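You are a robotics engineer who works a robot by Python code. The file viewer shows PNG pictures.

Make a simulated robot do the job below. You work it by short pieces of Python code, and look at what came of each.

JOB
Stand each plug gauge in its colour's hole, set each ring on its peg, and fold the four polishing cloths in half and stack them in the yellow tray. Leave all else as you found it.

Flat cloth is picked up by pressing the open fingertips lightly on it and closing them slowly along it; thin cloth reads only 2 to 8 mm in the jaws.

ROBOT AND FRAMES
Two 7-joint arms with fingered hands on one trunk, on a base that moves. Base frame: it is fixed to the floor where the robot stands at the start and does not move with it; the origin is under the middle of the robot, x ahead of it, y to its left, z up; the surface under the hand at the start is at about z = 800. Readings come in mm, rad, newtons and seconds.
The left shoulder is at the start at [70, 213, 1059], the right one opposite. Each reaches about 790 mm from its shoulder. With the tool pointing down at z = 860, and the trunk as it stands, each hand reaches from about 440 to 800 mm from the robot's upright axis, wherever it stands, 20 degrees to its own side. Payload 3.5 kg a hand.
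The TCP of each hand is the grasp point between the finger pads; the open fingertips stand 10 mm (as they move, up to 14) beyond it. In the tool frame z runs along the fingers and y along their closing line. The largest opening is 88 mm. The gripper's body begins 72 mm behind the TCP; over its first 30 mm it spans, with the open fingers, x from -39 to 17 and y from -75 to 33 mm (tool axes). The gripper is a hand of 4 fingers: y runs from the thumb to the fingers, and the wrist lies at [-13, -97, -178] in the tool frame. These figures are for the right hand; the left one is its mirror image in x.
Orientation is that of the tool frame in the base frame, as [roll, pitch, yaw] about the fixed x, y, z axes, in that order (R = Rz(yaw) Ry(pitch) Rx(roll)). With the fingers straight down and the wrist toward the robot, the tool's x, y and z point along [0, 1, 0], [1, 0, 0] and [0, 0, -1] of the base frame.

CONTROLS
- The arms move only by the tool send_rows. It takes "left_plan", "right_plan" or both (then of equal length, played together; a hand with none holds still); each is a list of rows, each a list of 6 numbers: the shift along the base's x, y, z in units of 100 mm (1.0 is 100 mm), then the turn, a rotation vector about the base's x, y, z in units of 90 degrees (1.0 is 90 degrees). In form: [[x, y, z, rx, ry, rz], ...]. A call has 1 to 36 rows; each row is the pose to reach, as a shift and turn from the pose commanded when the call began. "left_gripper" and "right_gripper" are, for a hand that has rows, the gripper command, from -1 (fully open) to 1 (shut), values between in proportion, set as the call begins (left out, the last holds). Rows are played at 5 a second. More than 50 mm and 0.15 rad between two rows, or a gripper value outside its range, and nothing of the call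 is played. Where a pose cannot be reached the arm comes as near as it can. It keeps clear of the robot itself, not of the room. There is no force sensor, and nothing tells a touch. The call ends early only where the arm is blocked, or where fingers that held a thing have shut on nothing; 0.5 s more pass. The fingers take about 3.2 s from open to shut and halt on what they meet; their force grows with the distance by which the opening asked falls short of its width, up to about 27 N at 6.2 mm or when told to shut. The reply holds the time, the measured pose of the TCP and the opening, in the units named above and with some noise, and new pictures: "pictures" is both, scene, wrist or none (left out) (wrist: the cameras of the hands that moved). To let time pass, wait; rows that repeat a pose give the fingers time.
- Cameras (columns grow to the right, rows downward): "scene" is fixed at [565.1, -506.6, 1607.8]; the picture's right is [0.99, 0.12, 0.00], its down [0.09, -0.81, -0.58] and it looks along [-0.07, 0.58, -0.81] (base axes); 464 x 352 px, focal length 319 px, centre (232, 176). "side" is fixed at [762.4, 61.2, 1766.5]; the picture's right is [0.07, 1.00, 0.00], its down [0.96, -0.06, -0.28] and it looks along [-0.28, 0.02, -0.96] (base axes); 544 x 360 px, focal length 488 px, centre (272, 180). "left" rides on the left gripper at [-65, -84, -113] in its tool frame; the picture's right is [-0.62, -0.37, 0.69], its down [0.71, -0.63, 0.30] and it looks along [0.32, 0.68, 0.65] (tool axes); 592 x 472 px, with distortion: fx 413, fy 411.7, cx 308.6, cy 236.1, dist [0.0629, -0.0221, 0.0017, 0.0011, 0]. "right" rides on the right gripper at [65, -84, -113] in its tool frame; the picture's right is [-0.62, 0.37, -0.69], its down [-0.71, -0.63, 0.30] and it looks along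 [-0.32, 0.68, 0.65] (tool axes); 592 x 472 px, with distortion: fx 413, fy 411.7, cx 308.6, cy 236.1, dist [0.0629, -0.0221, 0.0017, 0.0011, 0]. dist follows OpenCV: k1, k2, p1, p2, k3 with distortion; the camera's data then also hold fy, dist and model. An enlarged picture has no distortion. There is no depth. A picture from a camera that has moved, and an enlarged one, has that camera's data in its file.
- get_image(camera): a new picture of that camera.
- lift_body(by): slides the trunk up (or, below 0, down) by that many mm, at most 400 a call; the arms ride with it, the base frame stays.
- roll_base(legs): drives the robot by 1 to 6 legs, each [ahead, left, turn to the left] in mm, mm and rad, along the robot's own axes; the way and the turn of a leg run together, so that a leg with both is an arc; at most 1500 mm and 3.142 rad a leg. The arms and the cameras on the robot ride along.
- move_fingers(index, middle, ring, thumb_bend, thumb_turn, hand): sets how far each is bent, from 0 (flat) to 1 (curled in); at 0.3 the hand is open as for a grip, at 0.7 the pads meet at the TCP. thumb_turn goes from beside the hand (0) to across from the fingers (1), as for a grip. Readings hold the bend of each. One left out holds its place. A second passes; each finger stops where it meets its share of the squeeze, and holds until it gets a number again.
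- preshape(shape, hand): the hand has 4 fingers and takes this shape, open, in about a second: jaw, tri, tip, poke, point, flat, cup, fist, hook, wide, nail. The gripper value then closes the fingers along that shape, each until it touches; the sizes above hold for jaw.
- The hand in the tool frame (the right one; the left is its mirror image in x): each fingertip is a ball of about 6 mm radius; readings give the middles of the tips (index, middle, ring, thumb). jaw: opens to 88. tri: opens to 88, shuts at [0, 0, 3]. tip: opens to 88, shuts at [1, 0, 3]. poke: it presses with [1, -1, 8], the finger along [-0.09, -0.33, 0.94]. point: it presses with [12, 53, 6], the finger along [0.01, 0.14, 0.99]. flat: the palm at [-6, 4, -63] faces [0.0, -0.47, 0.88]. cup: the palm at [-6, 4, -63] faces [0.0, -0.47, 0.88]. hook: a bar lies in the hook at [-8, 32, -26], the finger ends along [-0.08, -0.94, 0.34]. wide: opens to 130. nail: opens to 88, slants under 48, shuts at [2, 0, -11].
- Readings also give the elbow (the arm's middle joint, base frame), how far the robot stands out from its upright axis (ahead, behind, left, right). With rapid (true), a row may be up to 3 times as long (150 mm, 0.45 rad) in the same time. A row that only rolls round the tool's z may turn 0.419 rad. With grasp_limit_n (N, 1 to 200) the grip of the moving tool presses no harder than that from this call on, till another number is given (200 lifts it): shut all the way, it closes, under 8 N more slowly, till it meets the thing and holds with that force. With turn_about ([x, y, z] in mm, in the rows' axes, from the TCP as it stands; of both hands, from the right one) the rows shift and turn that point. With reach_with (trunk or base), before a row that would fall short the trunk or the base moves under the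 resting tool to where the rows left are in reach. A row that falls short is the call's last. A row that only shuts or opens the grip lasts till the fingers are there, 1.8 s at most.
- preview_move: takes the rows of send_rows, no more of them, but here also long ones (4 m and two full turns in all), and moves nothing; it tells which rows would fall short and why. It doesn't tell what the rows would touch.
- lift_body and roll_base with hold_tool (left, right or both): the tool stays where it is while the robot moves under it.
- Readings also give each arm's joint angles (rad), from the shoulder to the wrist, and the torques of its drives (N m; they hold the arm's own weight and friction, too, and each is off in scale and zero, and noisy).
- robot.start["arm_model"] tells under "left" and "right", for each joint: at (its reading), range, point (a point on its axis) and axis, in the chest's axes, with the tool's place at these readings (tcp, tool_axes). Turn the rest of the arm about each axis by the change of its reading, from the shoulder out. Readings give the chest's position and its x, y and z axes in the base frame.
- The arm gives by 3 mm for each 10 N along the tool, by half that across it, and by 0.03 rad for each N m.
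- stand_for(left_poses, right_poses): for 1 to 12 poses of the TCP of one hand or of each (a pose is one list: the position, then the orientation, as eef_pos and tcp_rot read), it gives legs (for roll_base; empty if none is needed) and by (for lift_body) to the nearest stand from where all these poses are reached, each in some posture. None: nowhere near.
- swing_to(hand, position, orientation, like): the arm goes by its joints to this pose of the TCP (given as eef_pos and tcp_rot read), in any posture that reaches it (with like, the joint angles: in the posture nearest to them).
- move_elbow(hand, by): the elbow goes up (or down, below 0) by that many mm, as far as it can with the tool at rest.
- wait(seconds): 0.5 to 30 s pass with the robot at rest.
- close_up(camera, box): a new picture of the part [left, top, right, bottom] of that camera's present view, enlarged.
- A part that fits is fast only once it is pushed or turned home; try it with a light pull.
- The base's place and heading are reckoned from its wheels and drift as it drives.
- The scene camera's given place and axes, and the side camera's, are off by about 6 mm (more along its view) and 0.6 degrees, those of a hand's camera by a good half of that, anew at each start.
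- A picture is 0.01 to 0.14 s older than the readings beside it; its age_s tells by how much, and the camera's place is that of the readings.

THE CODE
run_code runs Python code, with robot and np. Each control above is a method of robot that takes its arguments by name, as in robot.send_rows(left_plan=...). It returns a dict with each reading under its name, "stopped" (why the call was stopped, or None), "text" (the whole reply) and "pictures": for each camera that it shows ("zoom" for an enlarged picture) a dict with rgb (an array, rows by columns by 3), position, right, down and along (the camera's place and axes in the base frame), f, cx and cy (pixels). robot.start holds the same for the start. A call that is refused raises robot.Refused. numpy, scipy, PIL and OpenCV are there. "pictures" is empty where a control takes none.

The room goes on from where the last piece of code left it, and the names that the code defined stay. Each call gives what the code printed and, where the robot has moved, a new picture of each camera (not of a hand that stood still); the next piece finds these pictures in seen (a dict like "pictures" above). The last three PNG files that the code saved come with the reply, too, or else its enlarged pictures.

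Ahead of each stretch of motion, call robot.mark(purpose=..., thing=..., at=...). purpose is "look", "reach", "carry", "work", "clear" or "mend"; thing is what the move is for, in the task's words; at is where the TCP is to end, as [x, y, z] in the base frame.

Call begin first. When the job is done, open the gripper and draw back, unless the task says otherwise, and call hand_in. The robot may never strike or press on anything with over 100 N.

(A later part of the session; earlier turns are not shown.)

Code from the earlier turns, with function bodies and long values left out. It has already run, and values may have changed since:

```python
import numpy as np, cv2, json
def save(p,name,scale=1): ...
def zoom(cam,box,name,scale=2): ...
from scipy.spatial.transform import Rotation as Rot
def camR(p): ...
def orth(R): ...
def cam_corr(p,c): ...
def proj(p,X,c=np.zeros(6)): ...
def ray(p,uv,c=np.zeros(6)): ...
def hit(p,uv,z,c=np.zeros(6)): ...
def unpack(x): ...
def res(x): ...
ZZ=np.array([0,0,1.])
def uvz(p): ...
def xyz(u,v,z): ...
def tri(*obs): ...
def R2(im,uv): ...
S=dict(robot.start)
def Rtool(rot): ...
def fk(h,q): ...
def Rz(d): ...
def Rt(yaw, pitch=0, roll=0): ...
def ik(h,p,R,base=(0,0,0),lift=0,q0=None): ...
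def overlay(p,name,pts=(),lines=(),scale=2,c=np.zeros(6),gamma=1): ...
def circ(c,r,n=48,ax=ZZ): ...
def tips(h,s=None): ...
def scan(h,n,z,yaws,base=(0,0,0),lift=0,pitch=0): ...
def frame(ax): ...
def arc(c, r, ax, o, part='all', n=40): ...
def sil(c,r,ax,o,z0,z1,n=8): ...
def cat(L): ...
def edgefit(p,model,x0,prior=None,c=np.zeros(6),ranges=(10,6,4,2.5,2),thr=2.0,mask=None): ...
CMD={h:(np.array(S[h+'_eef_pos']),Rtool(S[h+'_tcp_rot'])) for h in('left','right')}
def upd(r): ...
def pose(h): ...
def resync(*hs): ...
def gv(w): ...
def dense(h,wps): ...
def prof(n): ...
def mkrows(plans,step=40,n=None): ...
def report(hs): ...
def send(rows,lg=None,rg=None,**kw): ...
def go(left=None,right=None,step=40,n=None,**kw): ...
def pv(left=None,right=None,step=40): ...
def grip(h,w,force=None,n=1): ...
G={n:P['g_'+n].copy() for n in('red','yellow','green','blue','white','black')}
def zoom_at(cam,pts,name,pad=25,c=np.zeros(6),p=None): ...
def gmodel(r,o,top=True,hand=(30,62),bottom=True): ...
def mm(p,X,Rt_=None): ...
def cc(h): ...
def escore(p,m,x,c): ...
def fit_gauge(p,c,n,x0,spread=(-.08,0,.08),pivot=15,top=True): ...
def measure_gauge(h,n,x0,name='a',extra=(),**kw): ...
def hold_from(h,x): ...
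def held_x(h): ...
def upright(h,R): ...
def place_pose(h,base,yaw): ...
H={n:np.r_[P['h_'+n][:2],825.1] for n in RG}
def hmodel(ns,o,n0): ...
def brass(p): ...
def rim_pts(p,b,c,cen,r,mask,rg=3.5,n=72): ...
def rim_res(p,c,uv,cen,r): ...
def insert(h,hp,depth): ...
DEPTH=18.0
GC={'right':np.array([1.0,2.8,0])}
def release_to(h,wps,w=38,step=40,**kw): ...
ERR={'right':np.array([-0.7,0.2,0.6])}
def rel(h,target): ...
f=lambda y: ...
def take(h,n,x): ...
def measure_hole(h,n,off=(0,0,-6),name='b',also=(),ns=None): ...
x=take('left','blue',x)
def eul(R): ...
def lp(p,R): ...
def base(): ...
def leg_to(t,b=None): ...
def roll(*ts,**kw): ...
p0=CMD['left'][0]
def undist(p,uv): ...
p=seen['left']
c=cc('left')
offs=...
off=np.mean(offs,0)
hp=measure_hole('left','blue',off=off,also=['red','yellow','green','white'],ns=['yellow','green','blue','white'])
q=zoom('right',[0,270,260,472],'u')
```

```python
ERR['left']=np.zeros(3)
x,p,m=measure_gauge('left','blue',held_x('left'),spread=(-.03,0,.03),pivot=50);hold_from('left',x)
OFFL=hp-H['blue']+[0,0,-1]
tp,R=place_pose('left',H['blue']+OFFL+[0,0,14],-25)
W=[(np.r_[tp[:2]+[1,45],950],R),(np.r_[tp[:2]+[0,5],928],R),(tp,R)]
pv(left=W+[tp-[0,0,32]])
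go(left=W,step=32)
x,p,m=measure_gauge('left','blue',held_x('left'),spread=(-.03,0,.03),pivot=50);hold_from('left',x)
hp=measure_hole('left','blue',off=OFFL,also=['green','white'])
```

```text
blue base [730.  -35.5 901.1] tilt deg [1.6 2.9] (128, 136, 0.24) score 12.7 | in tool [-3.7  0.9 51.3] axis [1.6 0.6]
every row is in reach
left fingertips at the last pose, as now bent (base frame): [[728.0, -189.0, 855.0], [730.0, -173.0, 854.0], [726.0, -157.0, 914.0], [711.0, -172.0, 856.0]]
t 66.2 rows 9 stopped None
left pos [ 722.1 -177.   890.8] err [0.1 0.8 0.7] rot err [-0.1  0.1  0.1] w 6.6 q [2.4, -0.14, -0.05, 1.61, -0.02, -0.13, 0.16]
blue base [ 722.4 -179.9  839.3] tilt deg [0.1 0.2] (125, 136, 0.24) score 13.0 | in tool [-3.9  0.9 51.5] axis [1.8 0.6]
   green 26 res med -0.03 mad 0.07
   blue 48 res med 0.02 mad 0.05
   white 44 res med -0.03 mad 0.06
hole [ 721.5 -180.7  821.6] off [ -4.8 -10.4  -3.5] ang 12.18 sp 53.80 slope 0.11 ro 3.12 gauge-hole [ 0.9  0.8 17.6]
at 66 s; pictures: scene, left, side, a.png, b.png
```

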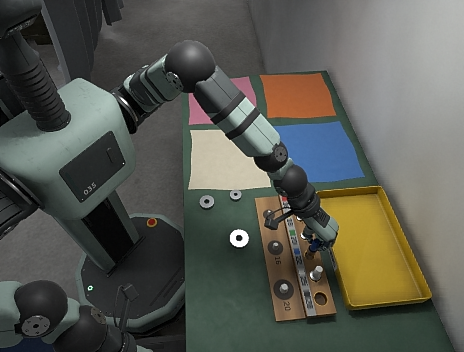

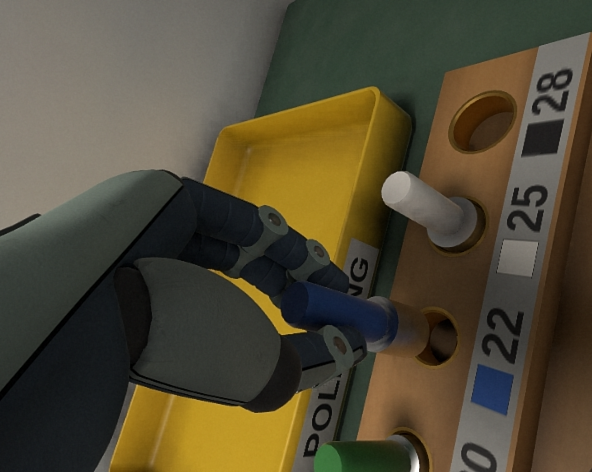

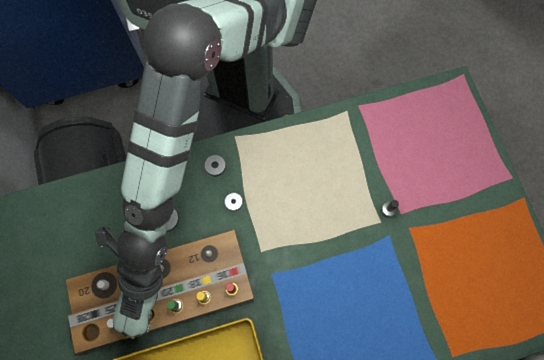

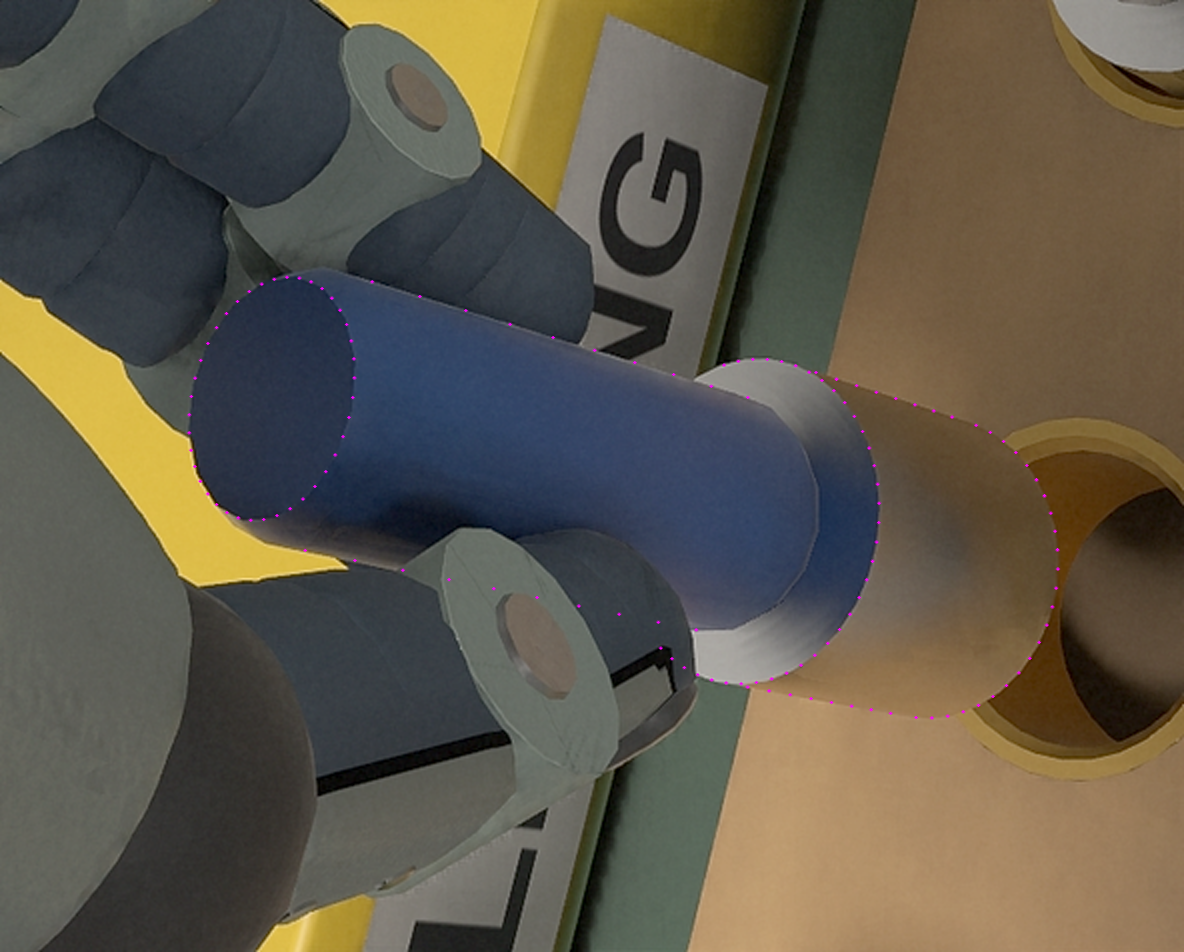

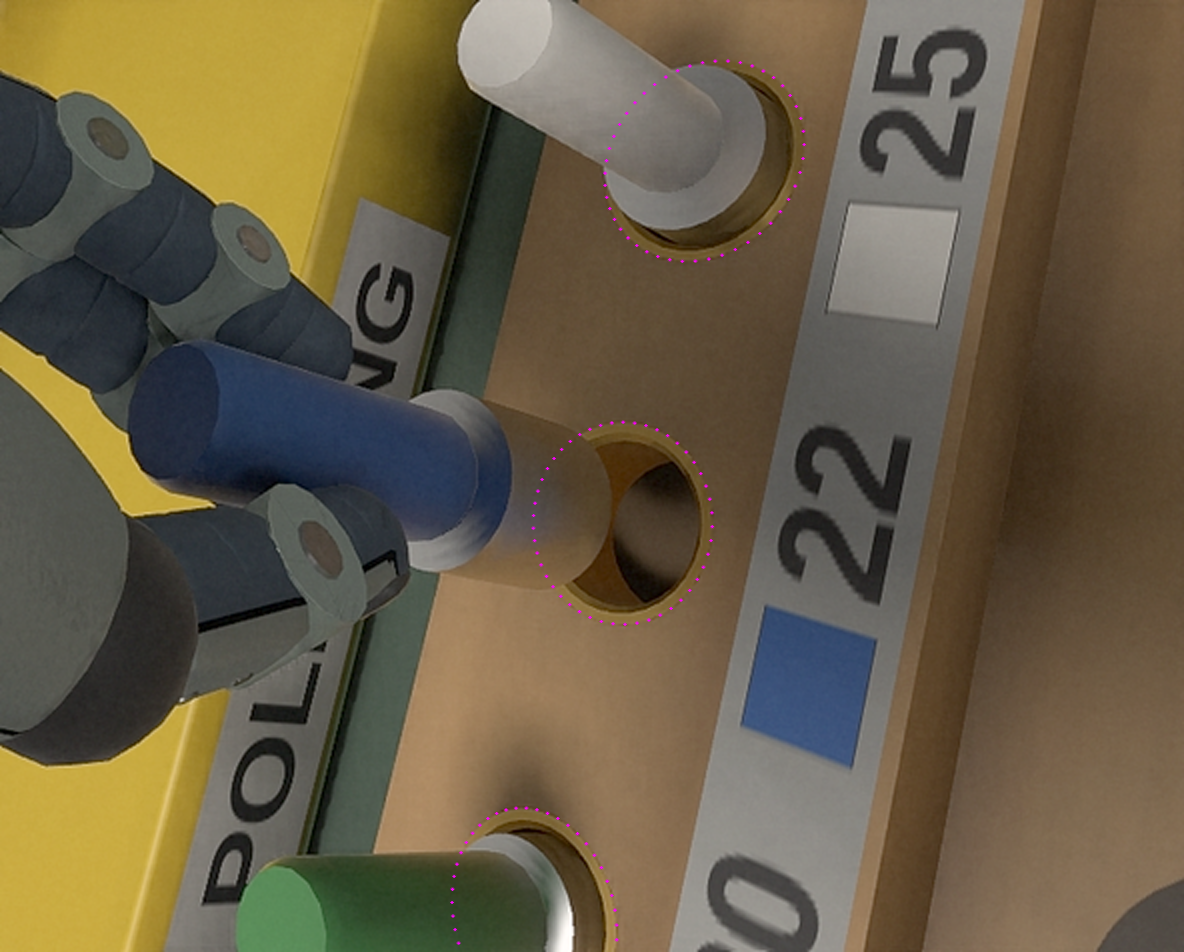

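```python
ERR['left']=np.array([0,0.4,0.5]);OFFL=hp-H['blue']
insert('left',hp+[0.3,0.1,0],DEPTH)
x5,p,m=measure_gauge('left','blue',held_x('left'),spread=(0,),pivot=50);print('gauge-hole',x5[:3]-hp)
print(scan('left','g_black',850,(-30,-15,0,15,30,45),base()))
```

```text
t 68.0 rows 7 stopped None
left pos [ 721.5 -177.8  855.4] err [0.2 0.7 0.8] rot err [-0.2 -0.2  0.1] w 6.6 q [2.32, -0.15, -0.05, 1.61, -0.01, -0.05, 0.17]
blue base [ 721.2 -180.4  804.3] tilt deg [0.5 0.2] (105, 136, 0.26) score 10.7 | in tool [-4.1  0.1 51. ] axis [2.2 1.2]
gauge-hole [ -0.3   0.3 -17.3]
-30:0 -15:0 0:0 15:0 30:0 45:0
at 68 s; pictures: scene, left, side, a.png
```

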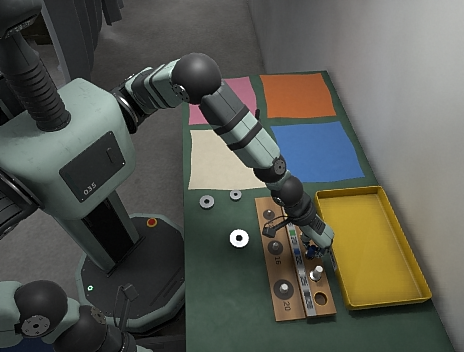

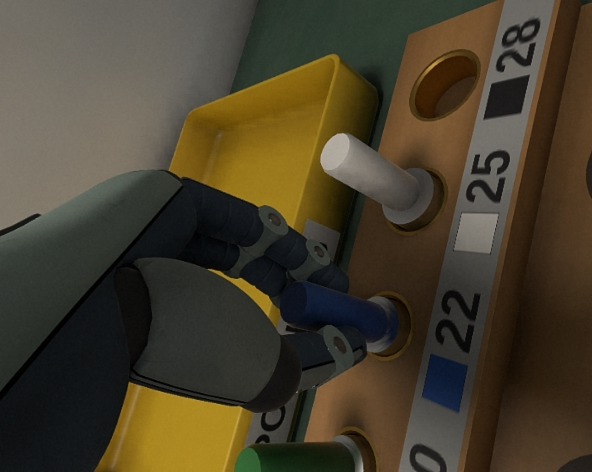

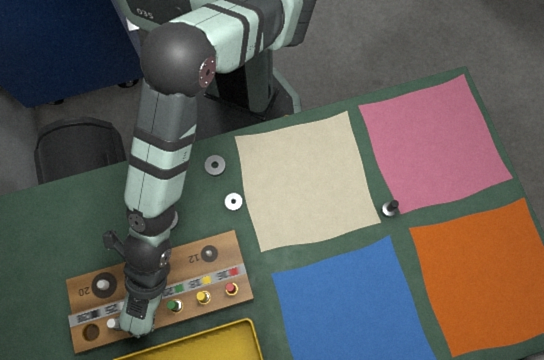

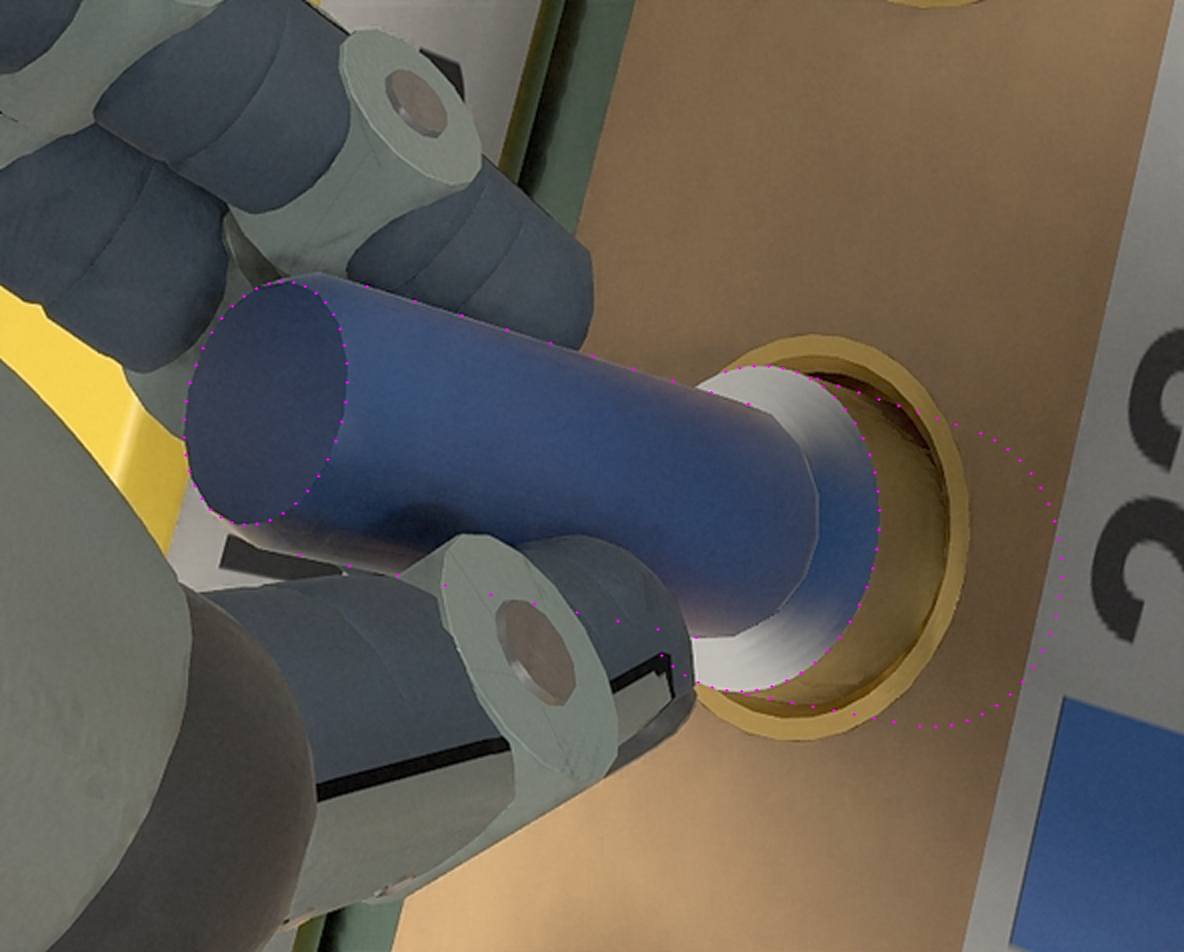

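```python
robot.mark(purpose='clear',thing='blue plug gauge',at=(CMD['left'][0]+[0,0,45]).tolist())
grip('left',38)
R=Rt(0);p0=CMD['left'][0];gb=np.r_[G['black'][:2],800]+[2,-7,0];tp=np.r_[gb[:2],895]-R@GC['left']
W=[(p0+[0,0,32],CMD['left'][1]),(p0+[-14,25,62],CMD['left'][1]),(tp+[18,-55,20],R),(tp,R)]
pv(left=W+[tp-[0,0,45]])
robot.mark(purpose='reach',thing='black plug gauge',at=[*tp[:2],851])
go(left=W,step=45)
x,p,m=measure_gauge('left','black',np.r_[gb,0,0],spread=(-.06,0,.06),pivot=67)
```

```text
t 69.6 rows 1 stopped None
left pos [ 721.6 -177.7  855.3] err [0.3 0.8 0.7] rot err [-0.1 -0.1  0.1] w 36.7 q [2.32, -0.15, -0.05, 1.61, -0.01, -0.05, 0.17]
[[-6.2, 25.5, 3.8], [7.2, 25.4, 3.6], [20.9, -6.5, -47.1], [0.2, -26.0, 2.9]] [0.53, 0.52, 0.96, 0.53, 1.0]
every row is in reach
left fingertips at the last pose, as now bent (base frame): [[581.0, 294.0, 846.0], [581.0, 308.0, 846.0], [550.0, 322.0, 897.0], [530.0, 301.0, 847.0]]
t 73.5 rows 15 stopped None
left pos [555.5 301.4 895.3] err [-0.5  1.   0.3] rot err [-0.2 -0.2  0.1] w 36.8 q [2.66, 0.35, -1.54, 2.3, -0.98, 0.05, -0.72]
black base [563.1 300.  801.3] tilt deg [-0.5  0.4] (131, 136, 0.24) score 12.9 | in tool [-1.1  7.3 94.1] axis [ 0.2 -0.3]
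at 74 s; pictures: scene, left, side, a.png
```

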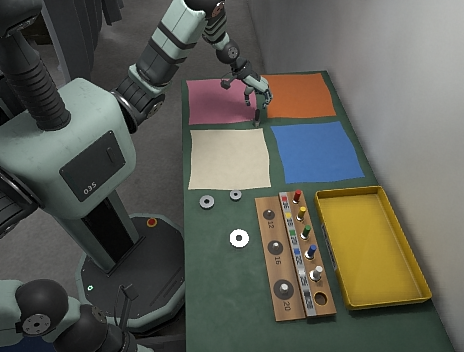

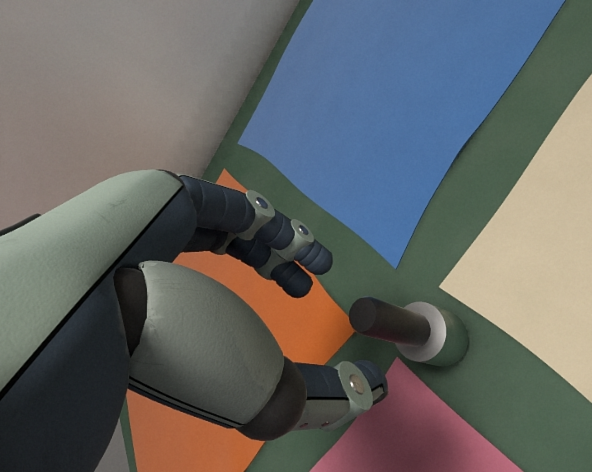

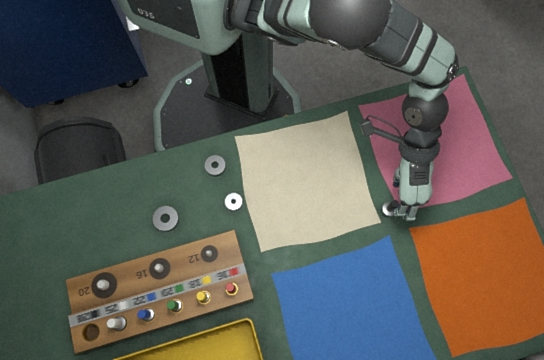

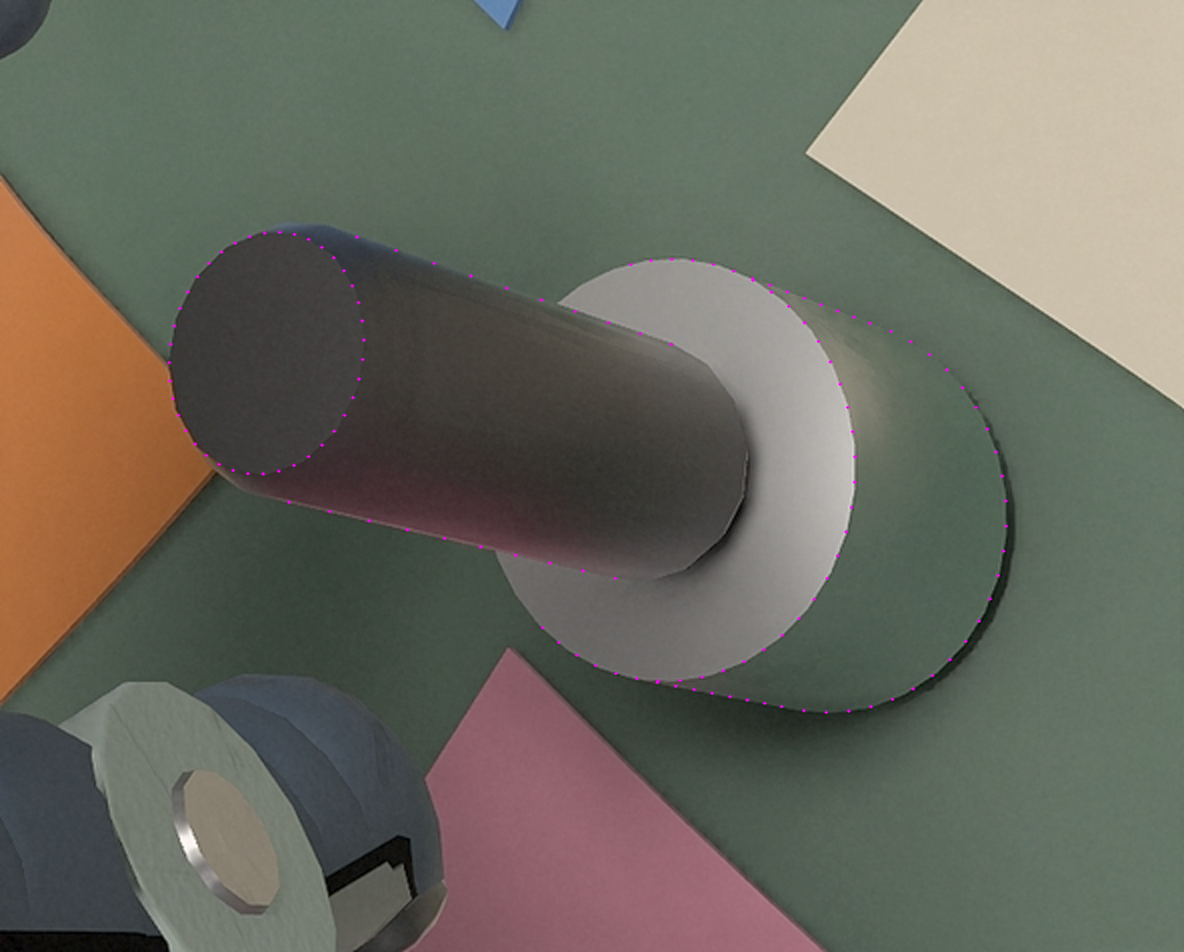

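```python
x=take('left','black',x)
```

```text
t 74.7 rows 4 stopped None
left pos [561.2 302.  852.2] err [ 0.3  1.3 -0.2] rot err [ 0.1 -0.1  0.1] w 36.8 q [2.6, 0.47, -1.44, 2.28, -0.95, 0.18, -0.76]
t 76.5 rows 1 stopped None
left pos [561.2 302.  852.5] err [0.3 1.3 0.1] rot err [ 0.1 -0.1  0.2] w 7.3 q [2.6, 0.47, -1.44, 2.28, -0.95, 0.18, -0.76]
[[-8.0, 9.6, 3.3], [8.0, 7.5, 3.8], [20.9, -6.2, -50.3], [0.5, -13.4, 3.6]] [0.65, 0.68, 0.98, 0.65, 1.0]
black base [562.6 300.7 801.3] tilt deg [-0.6  0. ] (123, 136, 0.25) score 11.4 | in tool [-1.4  1.3 51.2] axis [ 0.1 -0.6]
at 77 s; pictures: scene, left, side, a.png
```

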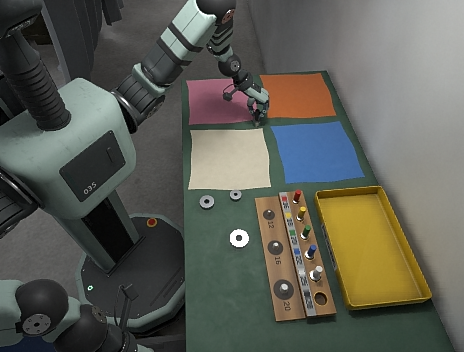

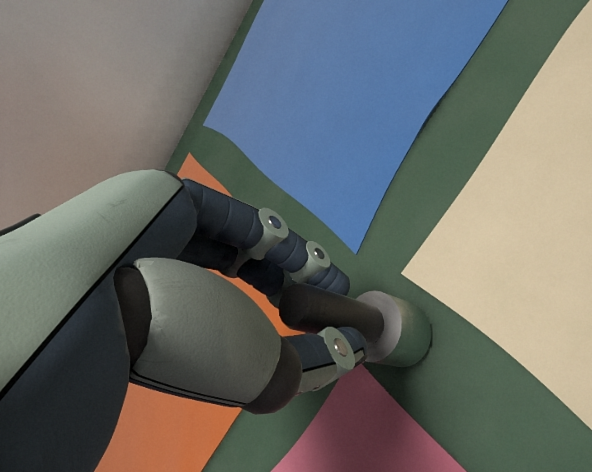

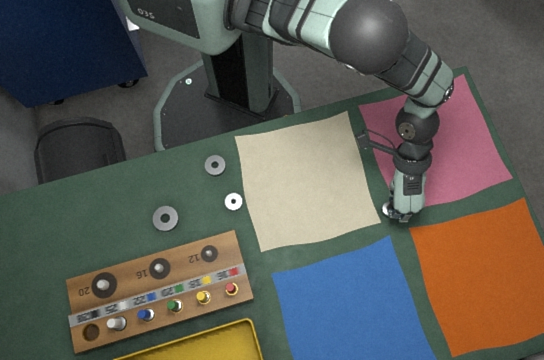

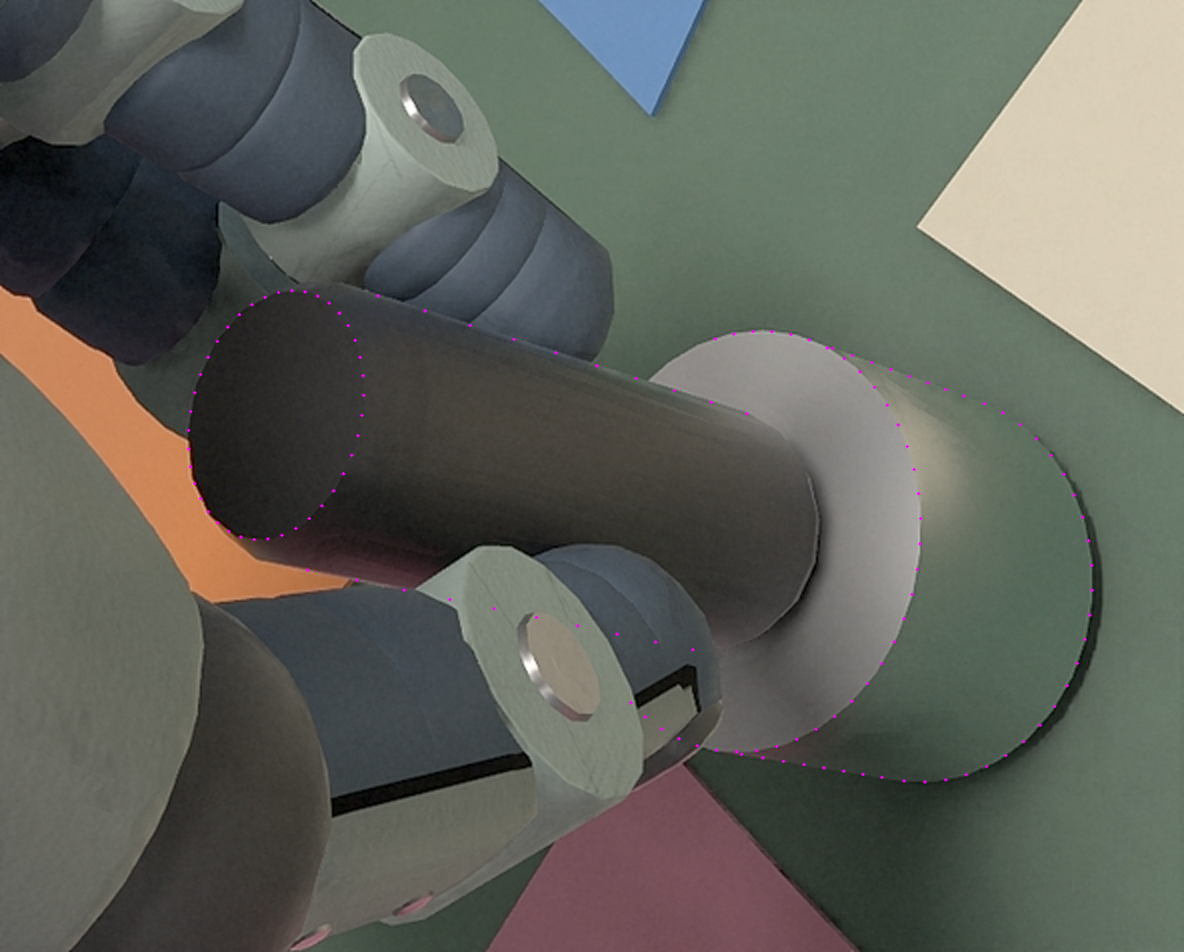

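```python
OFFL=np.array([-6.3,-10.6,-4])
tp,R=place_pose('left',H['black']+OFFL+[0,0,14],-33);tp=tp-ERR['left']
p0=CMD['left'][0]
W=[p0+[1,-3,30],(p0+[18,-60,75],CMD['left'][1]),(np.r_[tp[:2]+[-35,75],940],R),(np.r_[tp[:2]+[-4,6],918],R),(tp,R)]
pv(left=W+[tp-[0,0,32]])
robot.mark(purpose='carry',thing='black plug gauge',at=(tp-[0,0,32]).tolist())
go(left=W,step=42)
x,p,m=measure_gauge('left','black',held_x('left'),spread=(-.03,0,.03),pivot=50);hold_from('left',x)
hp=measure_hole('left','black',off=OFFL,also=['white'])
```

```text
every row is in reach
left fingertips at the last pose, as now bent (base frame): [[748.0, -296.0, 850.0], [755.0, -282.0, 850.0], [750.0, -263.0, 904.0], [733.0, -277.0, 851.0]]
t 81.9 rows 19 stopped None
left pos [ 744.  -283.9  886.7] err [-0.   1.   0.9] rot err [ 0.  -0.1  0. ] w 8.5 q [2.14, -0.26, -0.13, 1.1, -0.18, -0.38, 0.27]
black base [ 743.6 -284.4  836. ] tilt deg [ 1.7 -1.4] (126, 136, 0.24) score 12.6 | in tool [-0.8  0.4 50.7] axis [-0.1  1.7]
   white 24 res med 0.00 mad 0.03
   black 44 res med -0.01 mad 0.03
hole [ 742.7 -286.9  820.9] off [ -7.6 -11.5  -4.2] ang 12.08 sp 53.80 slope 0.01 ro 3.03 gauge-hole [ 0.9  2.6 15. ]
at 82 s; pictures: scene, left, side, a.png, b.png
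```

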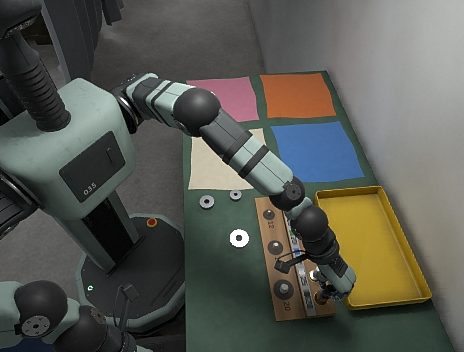

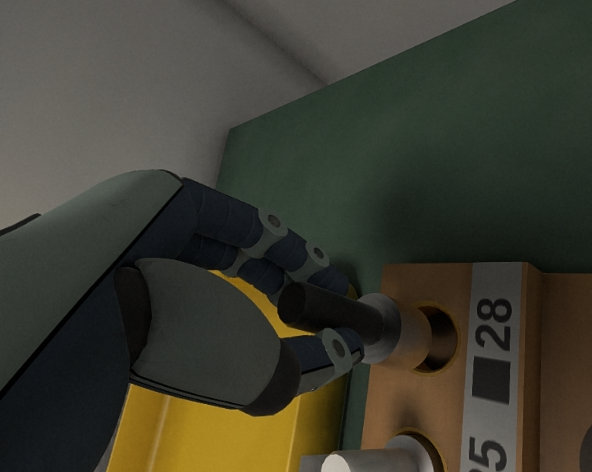

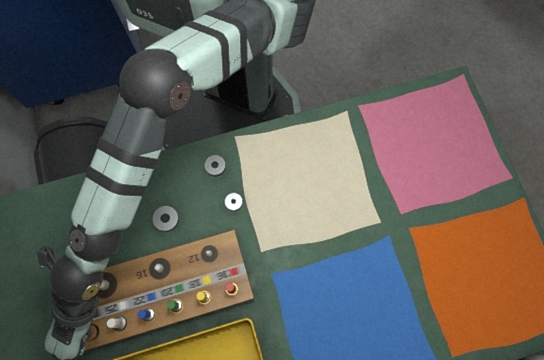

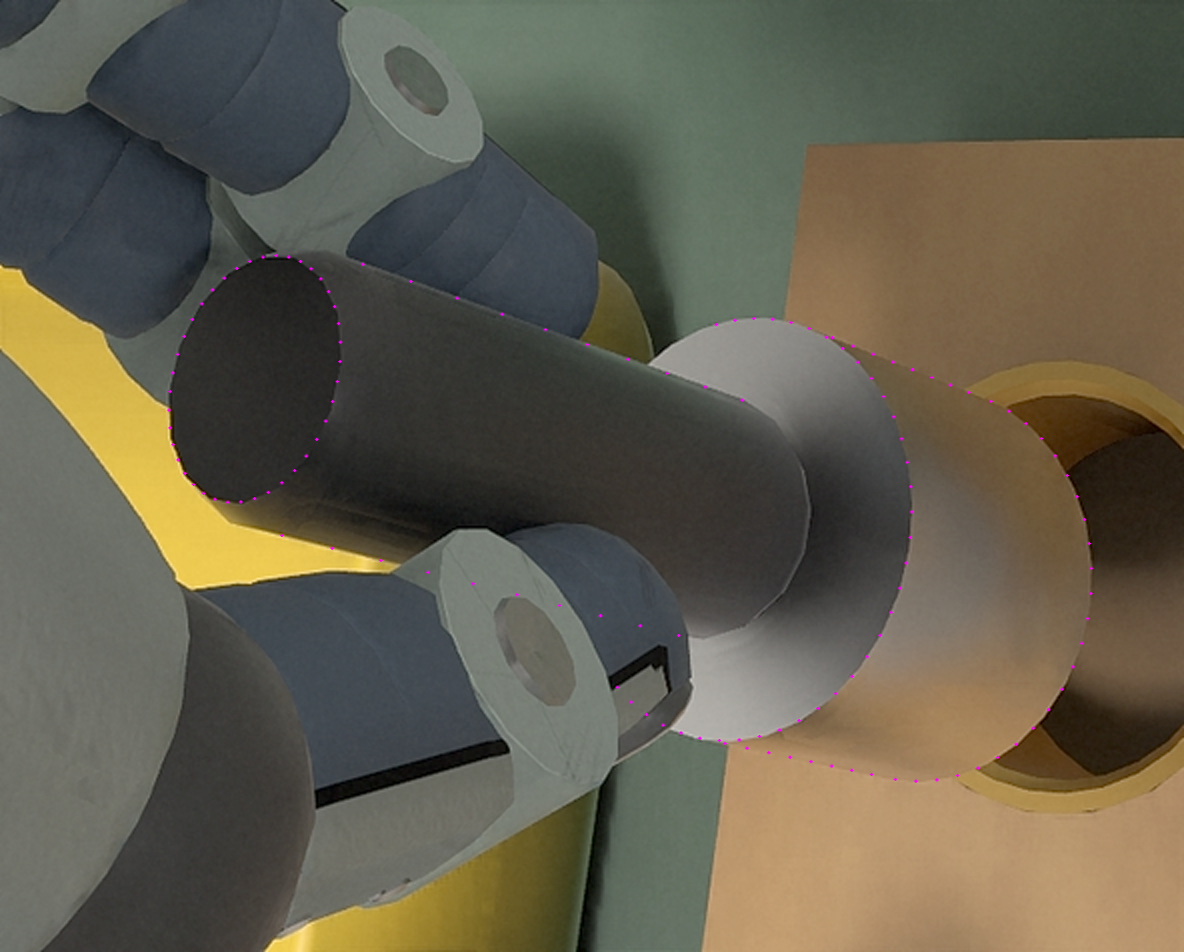

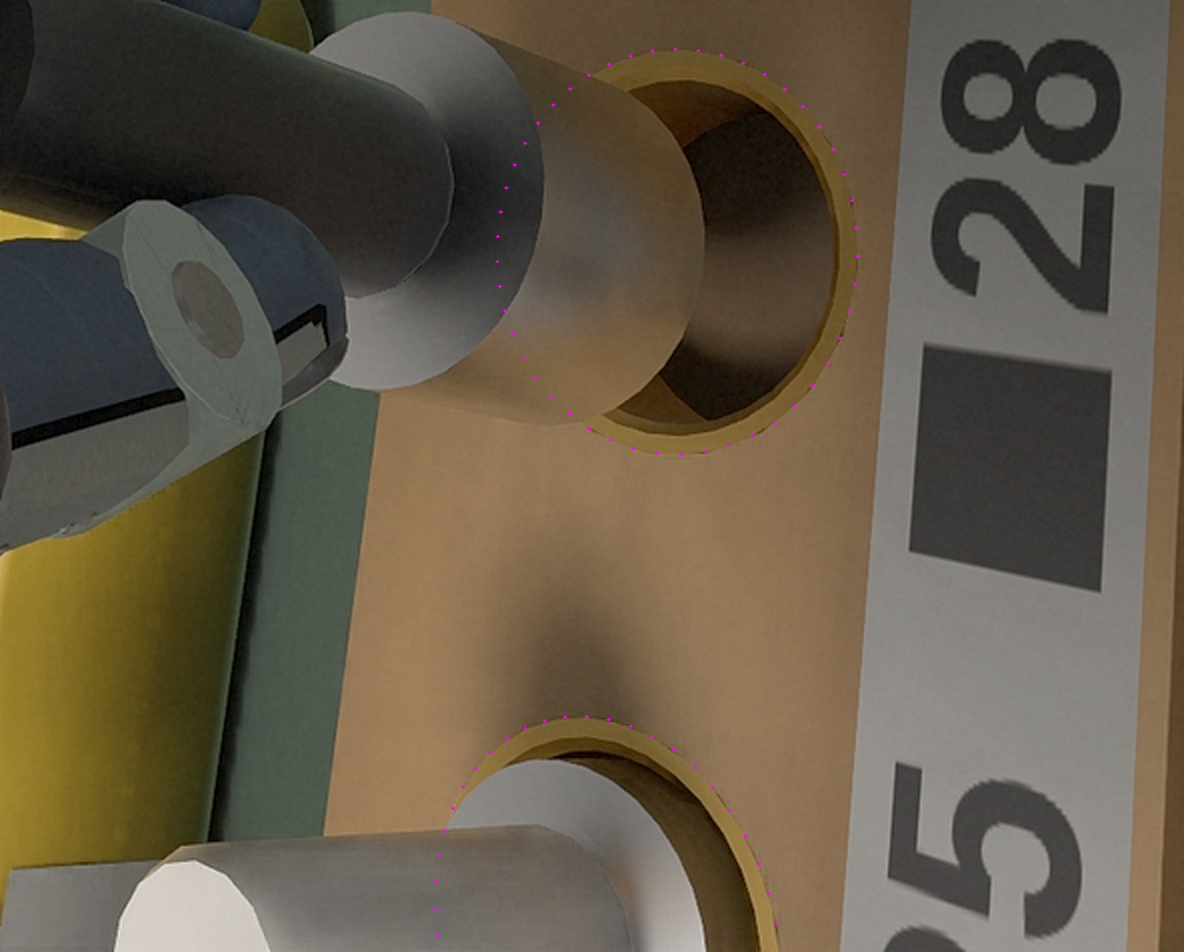

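```python
ERR['left']=np.array([0.1,0.9,0.7])
insert('left',hp,DEPTH)
x5,p,m=measure_gauge('left','black',held_x('left'),spread=(0,),pivot=50);print('gauge-hole',x5[:3]-hp)
qL=S['left_joint angles']
for n in ['ring20','ring12','ring16','peg12','peg16','peg20']:
    print('L',n,scan('left',n,812,(-75,-60,-45,-30,-15,0),base()),'|',scan('left',n,860,(-75,-60,-45,-30,-15,0),base()))
b3=np.r_[xyz(0,39,0)[:2],12.9]
for n in ['ring20','ring12','ring16','peg12','peg16','peg20']:
    print('R',n,scan('right',n,812,(-45,-30,-15,13,45,60,75),b3),'|',scan('right',n,860,(-45,-30,-15,13,45,60,75),b3))
```

```text
t 83.6 rows 7 stopped None
left pos [ 741.3 -285.5  854.3] err [-0.3  0.7  1.5] rot err [-0.1 -0.1  0. ] w 8.5 q [2.1, -0.26, -0.08, 1.16, -0.1, -0.26, 0.23]
black base [ 742.9 -287.1  803.6] tilt deg [-1.1 -0. ] (100, 136, 0.24) score 10.7 | in tool [-0.3  0.7 50.7] axis [-0.7  0.8]
gauge-hole [  0.3  -0.1 -17.3]
L ring20 -75:0 -60:0 -45:0 -30:0 -15:0 0:0 | -75:0 -60:0 -45:0 -30:0 -15:0 0:0
L ring12 -75:0 -60:4 -45:19 -30:30 -15:35 0:29 | -75:0 -60:10 -45:25 -30:36 -15:40 0:36
L ring16 -75:38 -60:55 -45:68 -30:73 -15:66 0:52 | -75:45 -60:61 -45:73 -30:77 -15:71 0:59
L peg12 -75:0 -60:0 -45:0 -30:0 -15:0 0:0 | -75:0 -60:0 -45:0 -30:0 -15:0 0:0
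L peg16 -75:0 -60:0 -45:0 -30:0 -15:0 0:0 | -75:0 -60:0 -45:0 -30:0 -15:0 0:0
L peg20 -75:0 -60:0 -45:0 -30:0 -15:0 0:0 | -75:0 -60:0 -45:0 -30:0 -15:0 0:0
R ring20 -45:0 -30:0 -15:0 13:0 45:0 60:0 75:0 | -45:0 -30:0 -15:0 13:0 45:0 60:0 75:0
R ring12 -45:0 -30:0 -15:0 13:0 45:0 60:0 75:0 | -45:0 -30:0 -15:0 13:0 45:0 60:0 75:0
R ring16 -45:0 -30:0 -15:0 13:0 45:0 60:0 75:0 | -45:0 -30:0 -15:0 13:0 45:0 60:0 75:0
R peg12 -45:0 -30:0 -15:0 13:0 45:0 60:0 75:0 | -45:0 -30:0 -15:0 13:0 45:0 60:0 75:0
R peg16 -45:0 -30:0 -15:0 13:0 45:0 60:0 75:0 | -45:0 -30:0 -15:0 13:0 45:0 60:0 75:0
R peg20 -45:0 -30:0 -15:0 13:0 45:0 60:0 75:0 | -45:0 -30:0 -15:0 13:0 45:0 60:0 75:0
at 84 s; pictures: scene, left, side, a.png
```

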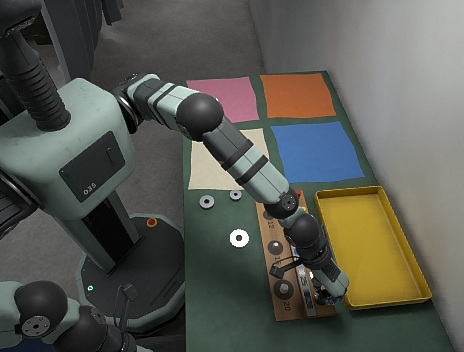

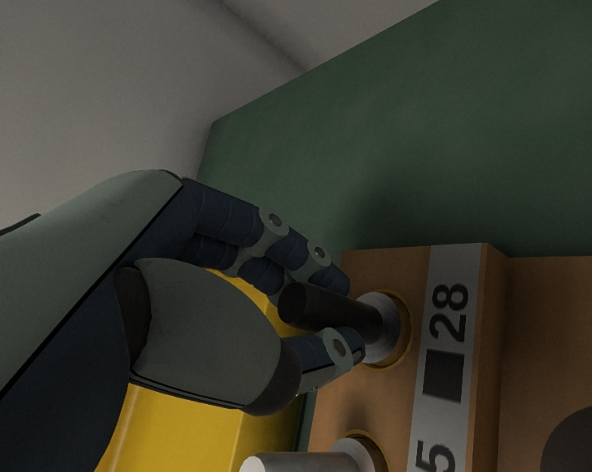

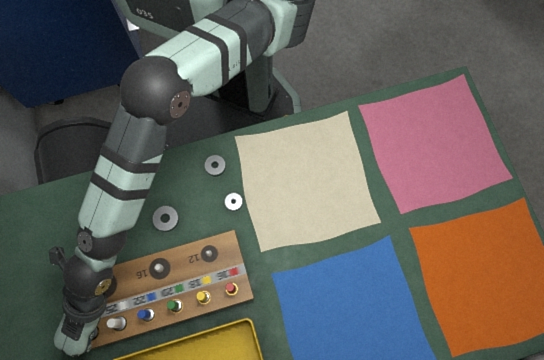

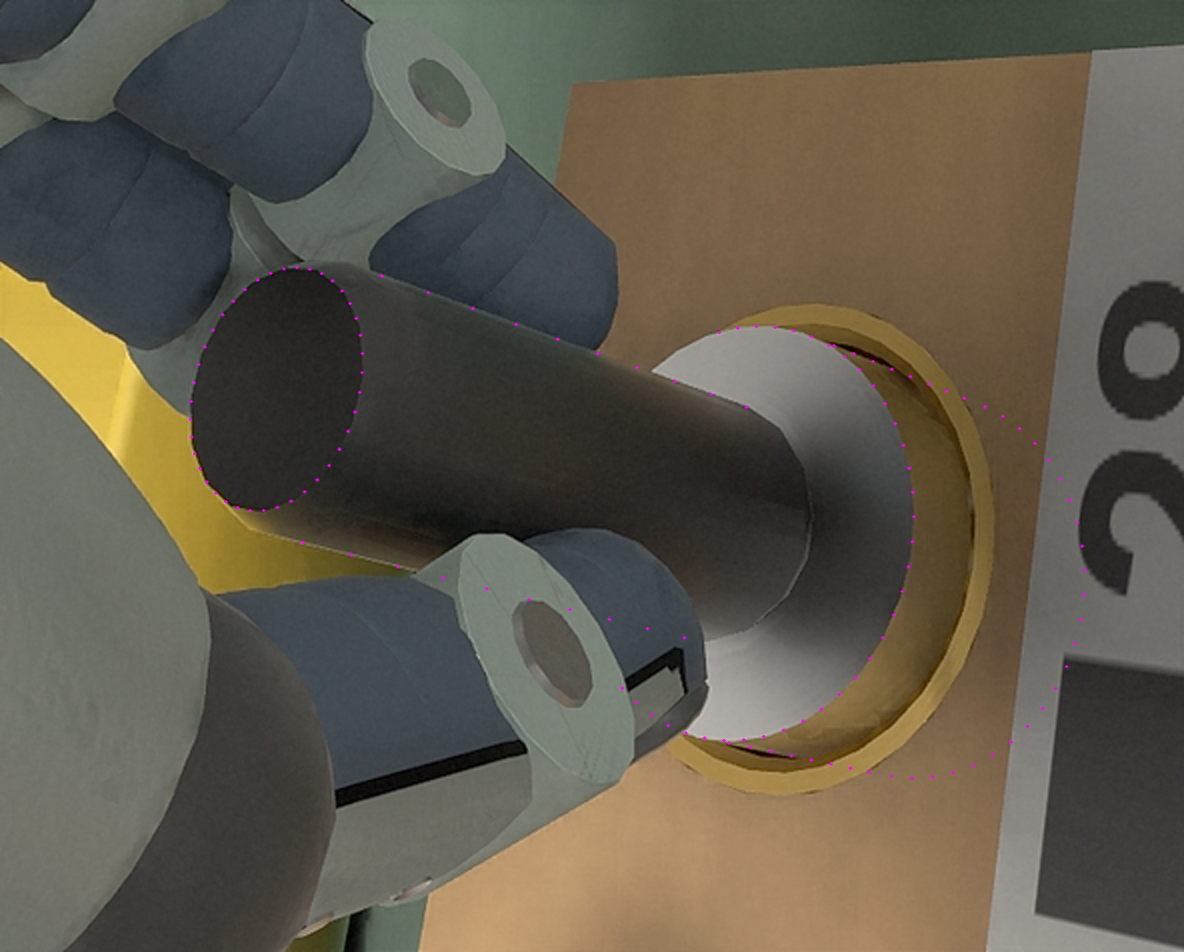

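```python
robot.mark(purpose='clear',thing='black plug gauge',at=(CMD['left'][0]+[0,0,45]).tolist())
grip('left',38)
R=Rt(-45);p0=CMD['left'][0];rb=np.r_[543,-140.3,800]+[-3,-8,-2];tp=np.r_[rb[:2],845]
W=[(p0+[0,0,32],CMD['left'][1]),(p0+[-30,14,52],CMD['left'][1]),(tp+[35,-25,30],R),(tp,R)]
pv(left=W+[tp-[0,0,35]])
robot.mark(purpose='reach',thing='20 mm ring',at=[*tp[:2],812])
go(left=W,step=40,lg=70)
RR={20:(25,9.9),16:(21,7.9),12:(17,5.9)};RH={20:15,16:15,12:15}
def rmodel(n,o,free=False):
    def m(x):
        ro,ri=RR[n];hh=RH[n]
        if free: ro,ri,hh=ro,ri+x[5],hh+x[6]
        ax=np.array([x[3],x[4],1.]);ax/=np.linalg.norm(ax);t=x[:3]
        return cat([arc(t,ro,ax,o,n=60),arc(t,ri,ax,o),arc(t-ax*hh,ro,ax,o,'near',48),arc(t-ax*hh,ri,ax,o,'far',14)[0:2]][:3])
    return m
def measure_ring(h,n,x0,name='a',spread=(0,),shift=(0,),free=False,pr=(8,8,5,.05,.05),extra=()):
    c=cc(h);p=zoom_at(h,list(circ(x0[:3],RR[n][0]))+list(circ(x0[:3]-ZZ*15,RR[n][0]))+list(extra),name,25,c=c);o=p['position']+c[:3];m=rmodel(n,o,free);best=None
    for a in spread:
      for b in spread:
        for dx in shift:
          for dy in shift:
            xs=np.array(x0,float)+[dx,dy,0,a,b];pp=pr
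            if free: xs=np.r_[xs,0,0];pp=(*pr,1,3)
            x,q=edgefit(p,m,xs,prior=pp,c=c,ranges=(24,16,10,6,3,2));s=escore(p,m,x,c)
            if best is None or s>best[0]:best=(s,x,q)
    s,x,q=best;pos,R=pose(h);ax=np.r_[x[3:5],1];ax/=np.linalg.norm(ax)
    print('ring',n,'top',x[:3],'tilt',np.degrees(x[3:5]),x[5:],q,'score %.1f'%s,'| in tool',R.T@(x[:3]-pos),'axis',np.degrees(R.T@ax)[:2])
    overlay(p,name,lines=[m(x)[0]],gamma=0.7,c=c);return x[:5]
x=measure_ring('left',20,np.r_[rb+[0,0,15],0,0],shift=(-4,0,4),free=True,pr=(8,8,5,.01,.01))
```

```text
t 85.1 rows 1 stopped None
left pos [ 740.5 -285.   853.1] err [-1.1  1.2  0.3] rot err [ 0.1  0.1 -0. ] w 37.8 q [2.1, -0.26, -0.08, 1.16, -0.1, -0.26, 0.23]
[[-7.0, 25.1, 3.1], [7.3, 25.9, 2.6], [21.4, -6.0, -48.5], [0.3, -25.6, 1.3]] [0.53, 0.52, 0.96, 0.55, 1.0]
every row is in reach
left fingertips at the last pose, as now bent (base frame): [[552.0, -170.0, 807.0], [563.0, -161.0, 807.0], [550.0, -128.0, 858.0], [521.0, -129.0, 808.0]]
t 88.2 rows 10 stopped None
left pos [ 540.7 -147.5  845.1] err [0.7 0.8 0.1] rot err [ 0.  -0.1  0.1] w 69.9 q [2.61, -0.15, 0.08, 2.31, -0.17, 0.35, -0.13]
ring 20 top [ 538.4 -145.4  810.4] tilt [0.4 0.1] [0. 0.] (119, 124, 0.22) score 12.8 | in tool [-0.2 -3.2 34.7] axis [0.4 0.3]
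at 88 s; pictures: scene, left, side, a.png
```

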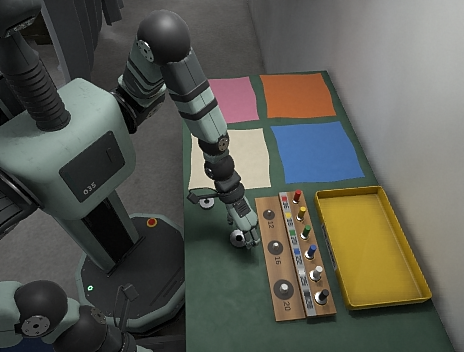

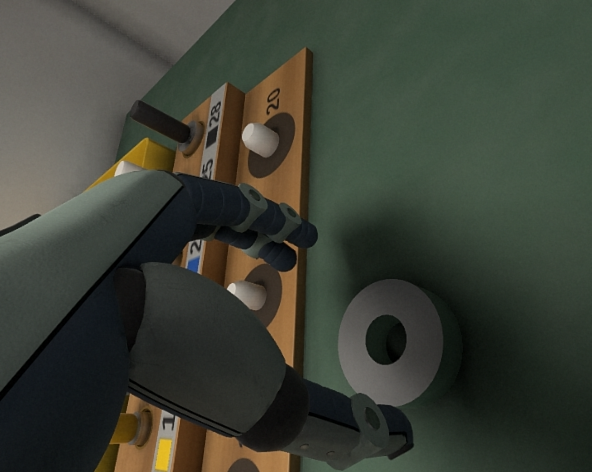

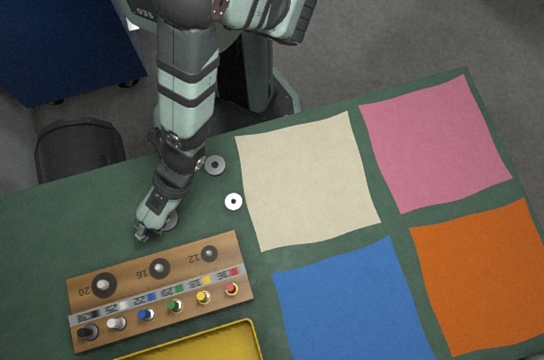

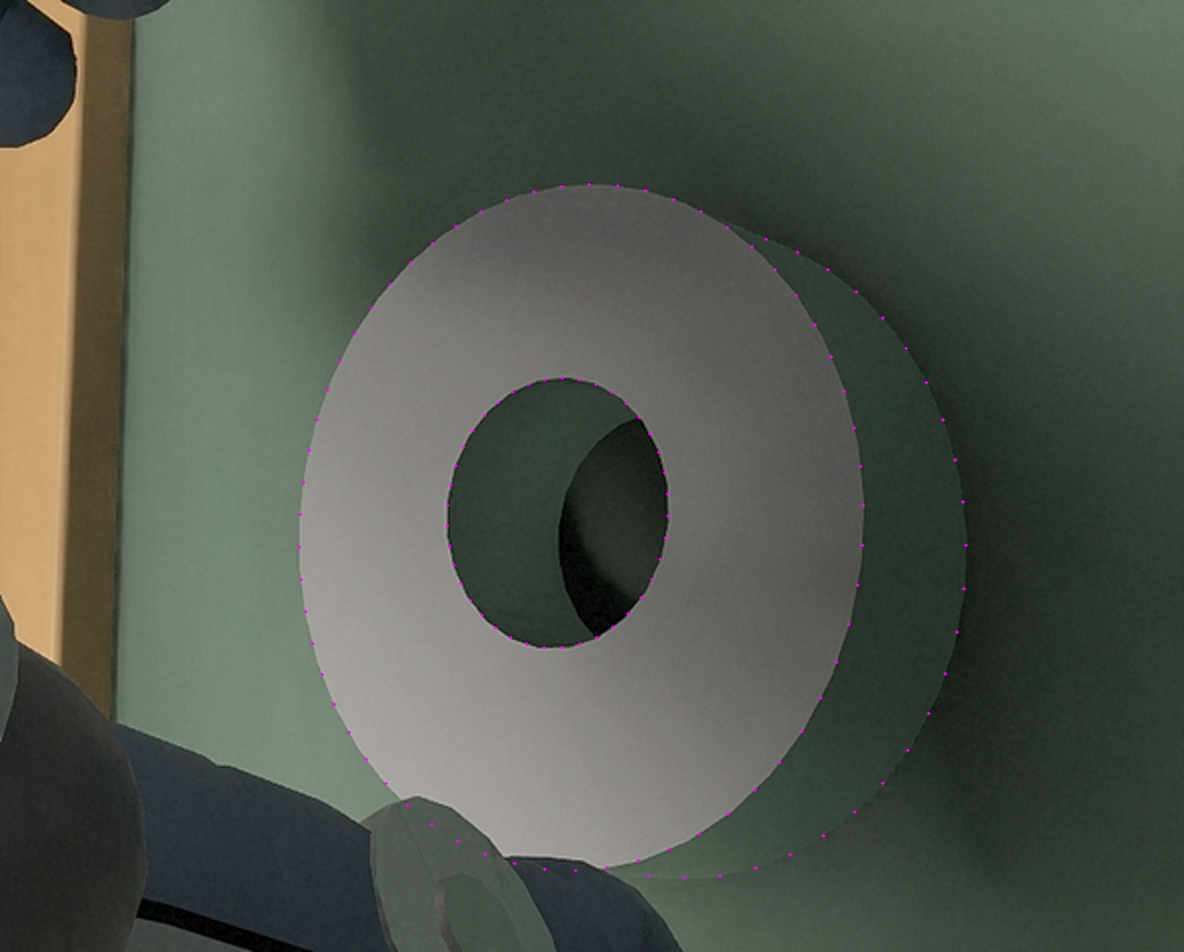

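```python
def take_ring(h,n,x,force=12):
    R=pose(h)[1];tgt=x[:3]-ZZ*3-R@(GC[h]*[0.6,0.5,0])
    t=rel(h,tgt)
    go(**{h:[np.r_[t[:2],t[2]+20],t]},step=16)
    grip(h,0,force=force)
    x=measure_ring(h,n,x,spread=(0,),shift=(-2,0,2));hold_from(h,x);return x
x=take_ring('left',20,x)
```

```text
t 89.3 rows 4 stopped None
left pos [ 537.5 -144.5  808. ] err [-0.2  0.6  1. ] rot err [-0.1 -0.1 -0. ] w 69.9 q [2.48, -0.15, 0.07, 2.3, -0.17, 0.48, -0.15]
t 91.4 rows 1 stopped None
left pos [ 537.5 -143.9  808. ] err [-0.2  1.2  1. ] rot err [0.1 0.2 0.1] w 41.9 q [2.48, -0.15, 0.07, 2.3, -0.17, 0.47, -0.15]
[[-6.7, 28.2, 2.6], [6.5, 25.3, 3.6], [19.9, -5.9, -49.9], [0.4, -30.0, 2.4]] [0.51, 0.52, 0.98, 0.51, 1.0]
ring 20 top [ 537.3 -145.2  810.9] tilt [0.5 0.2] [] (104, 124, 0.19) score 11.4 | in tool [-1.1  0.8 -2.9] axis [ 0.4 -0. ]
at 91 s; pictures: scene, left, side, a.png
```

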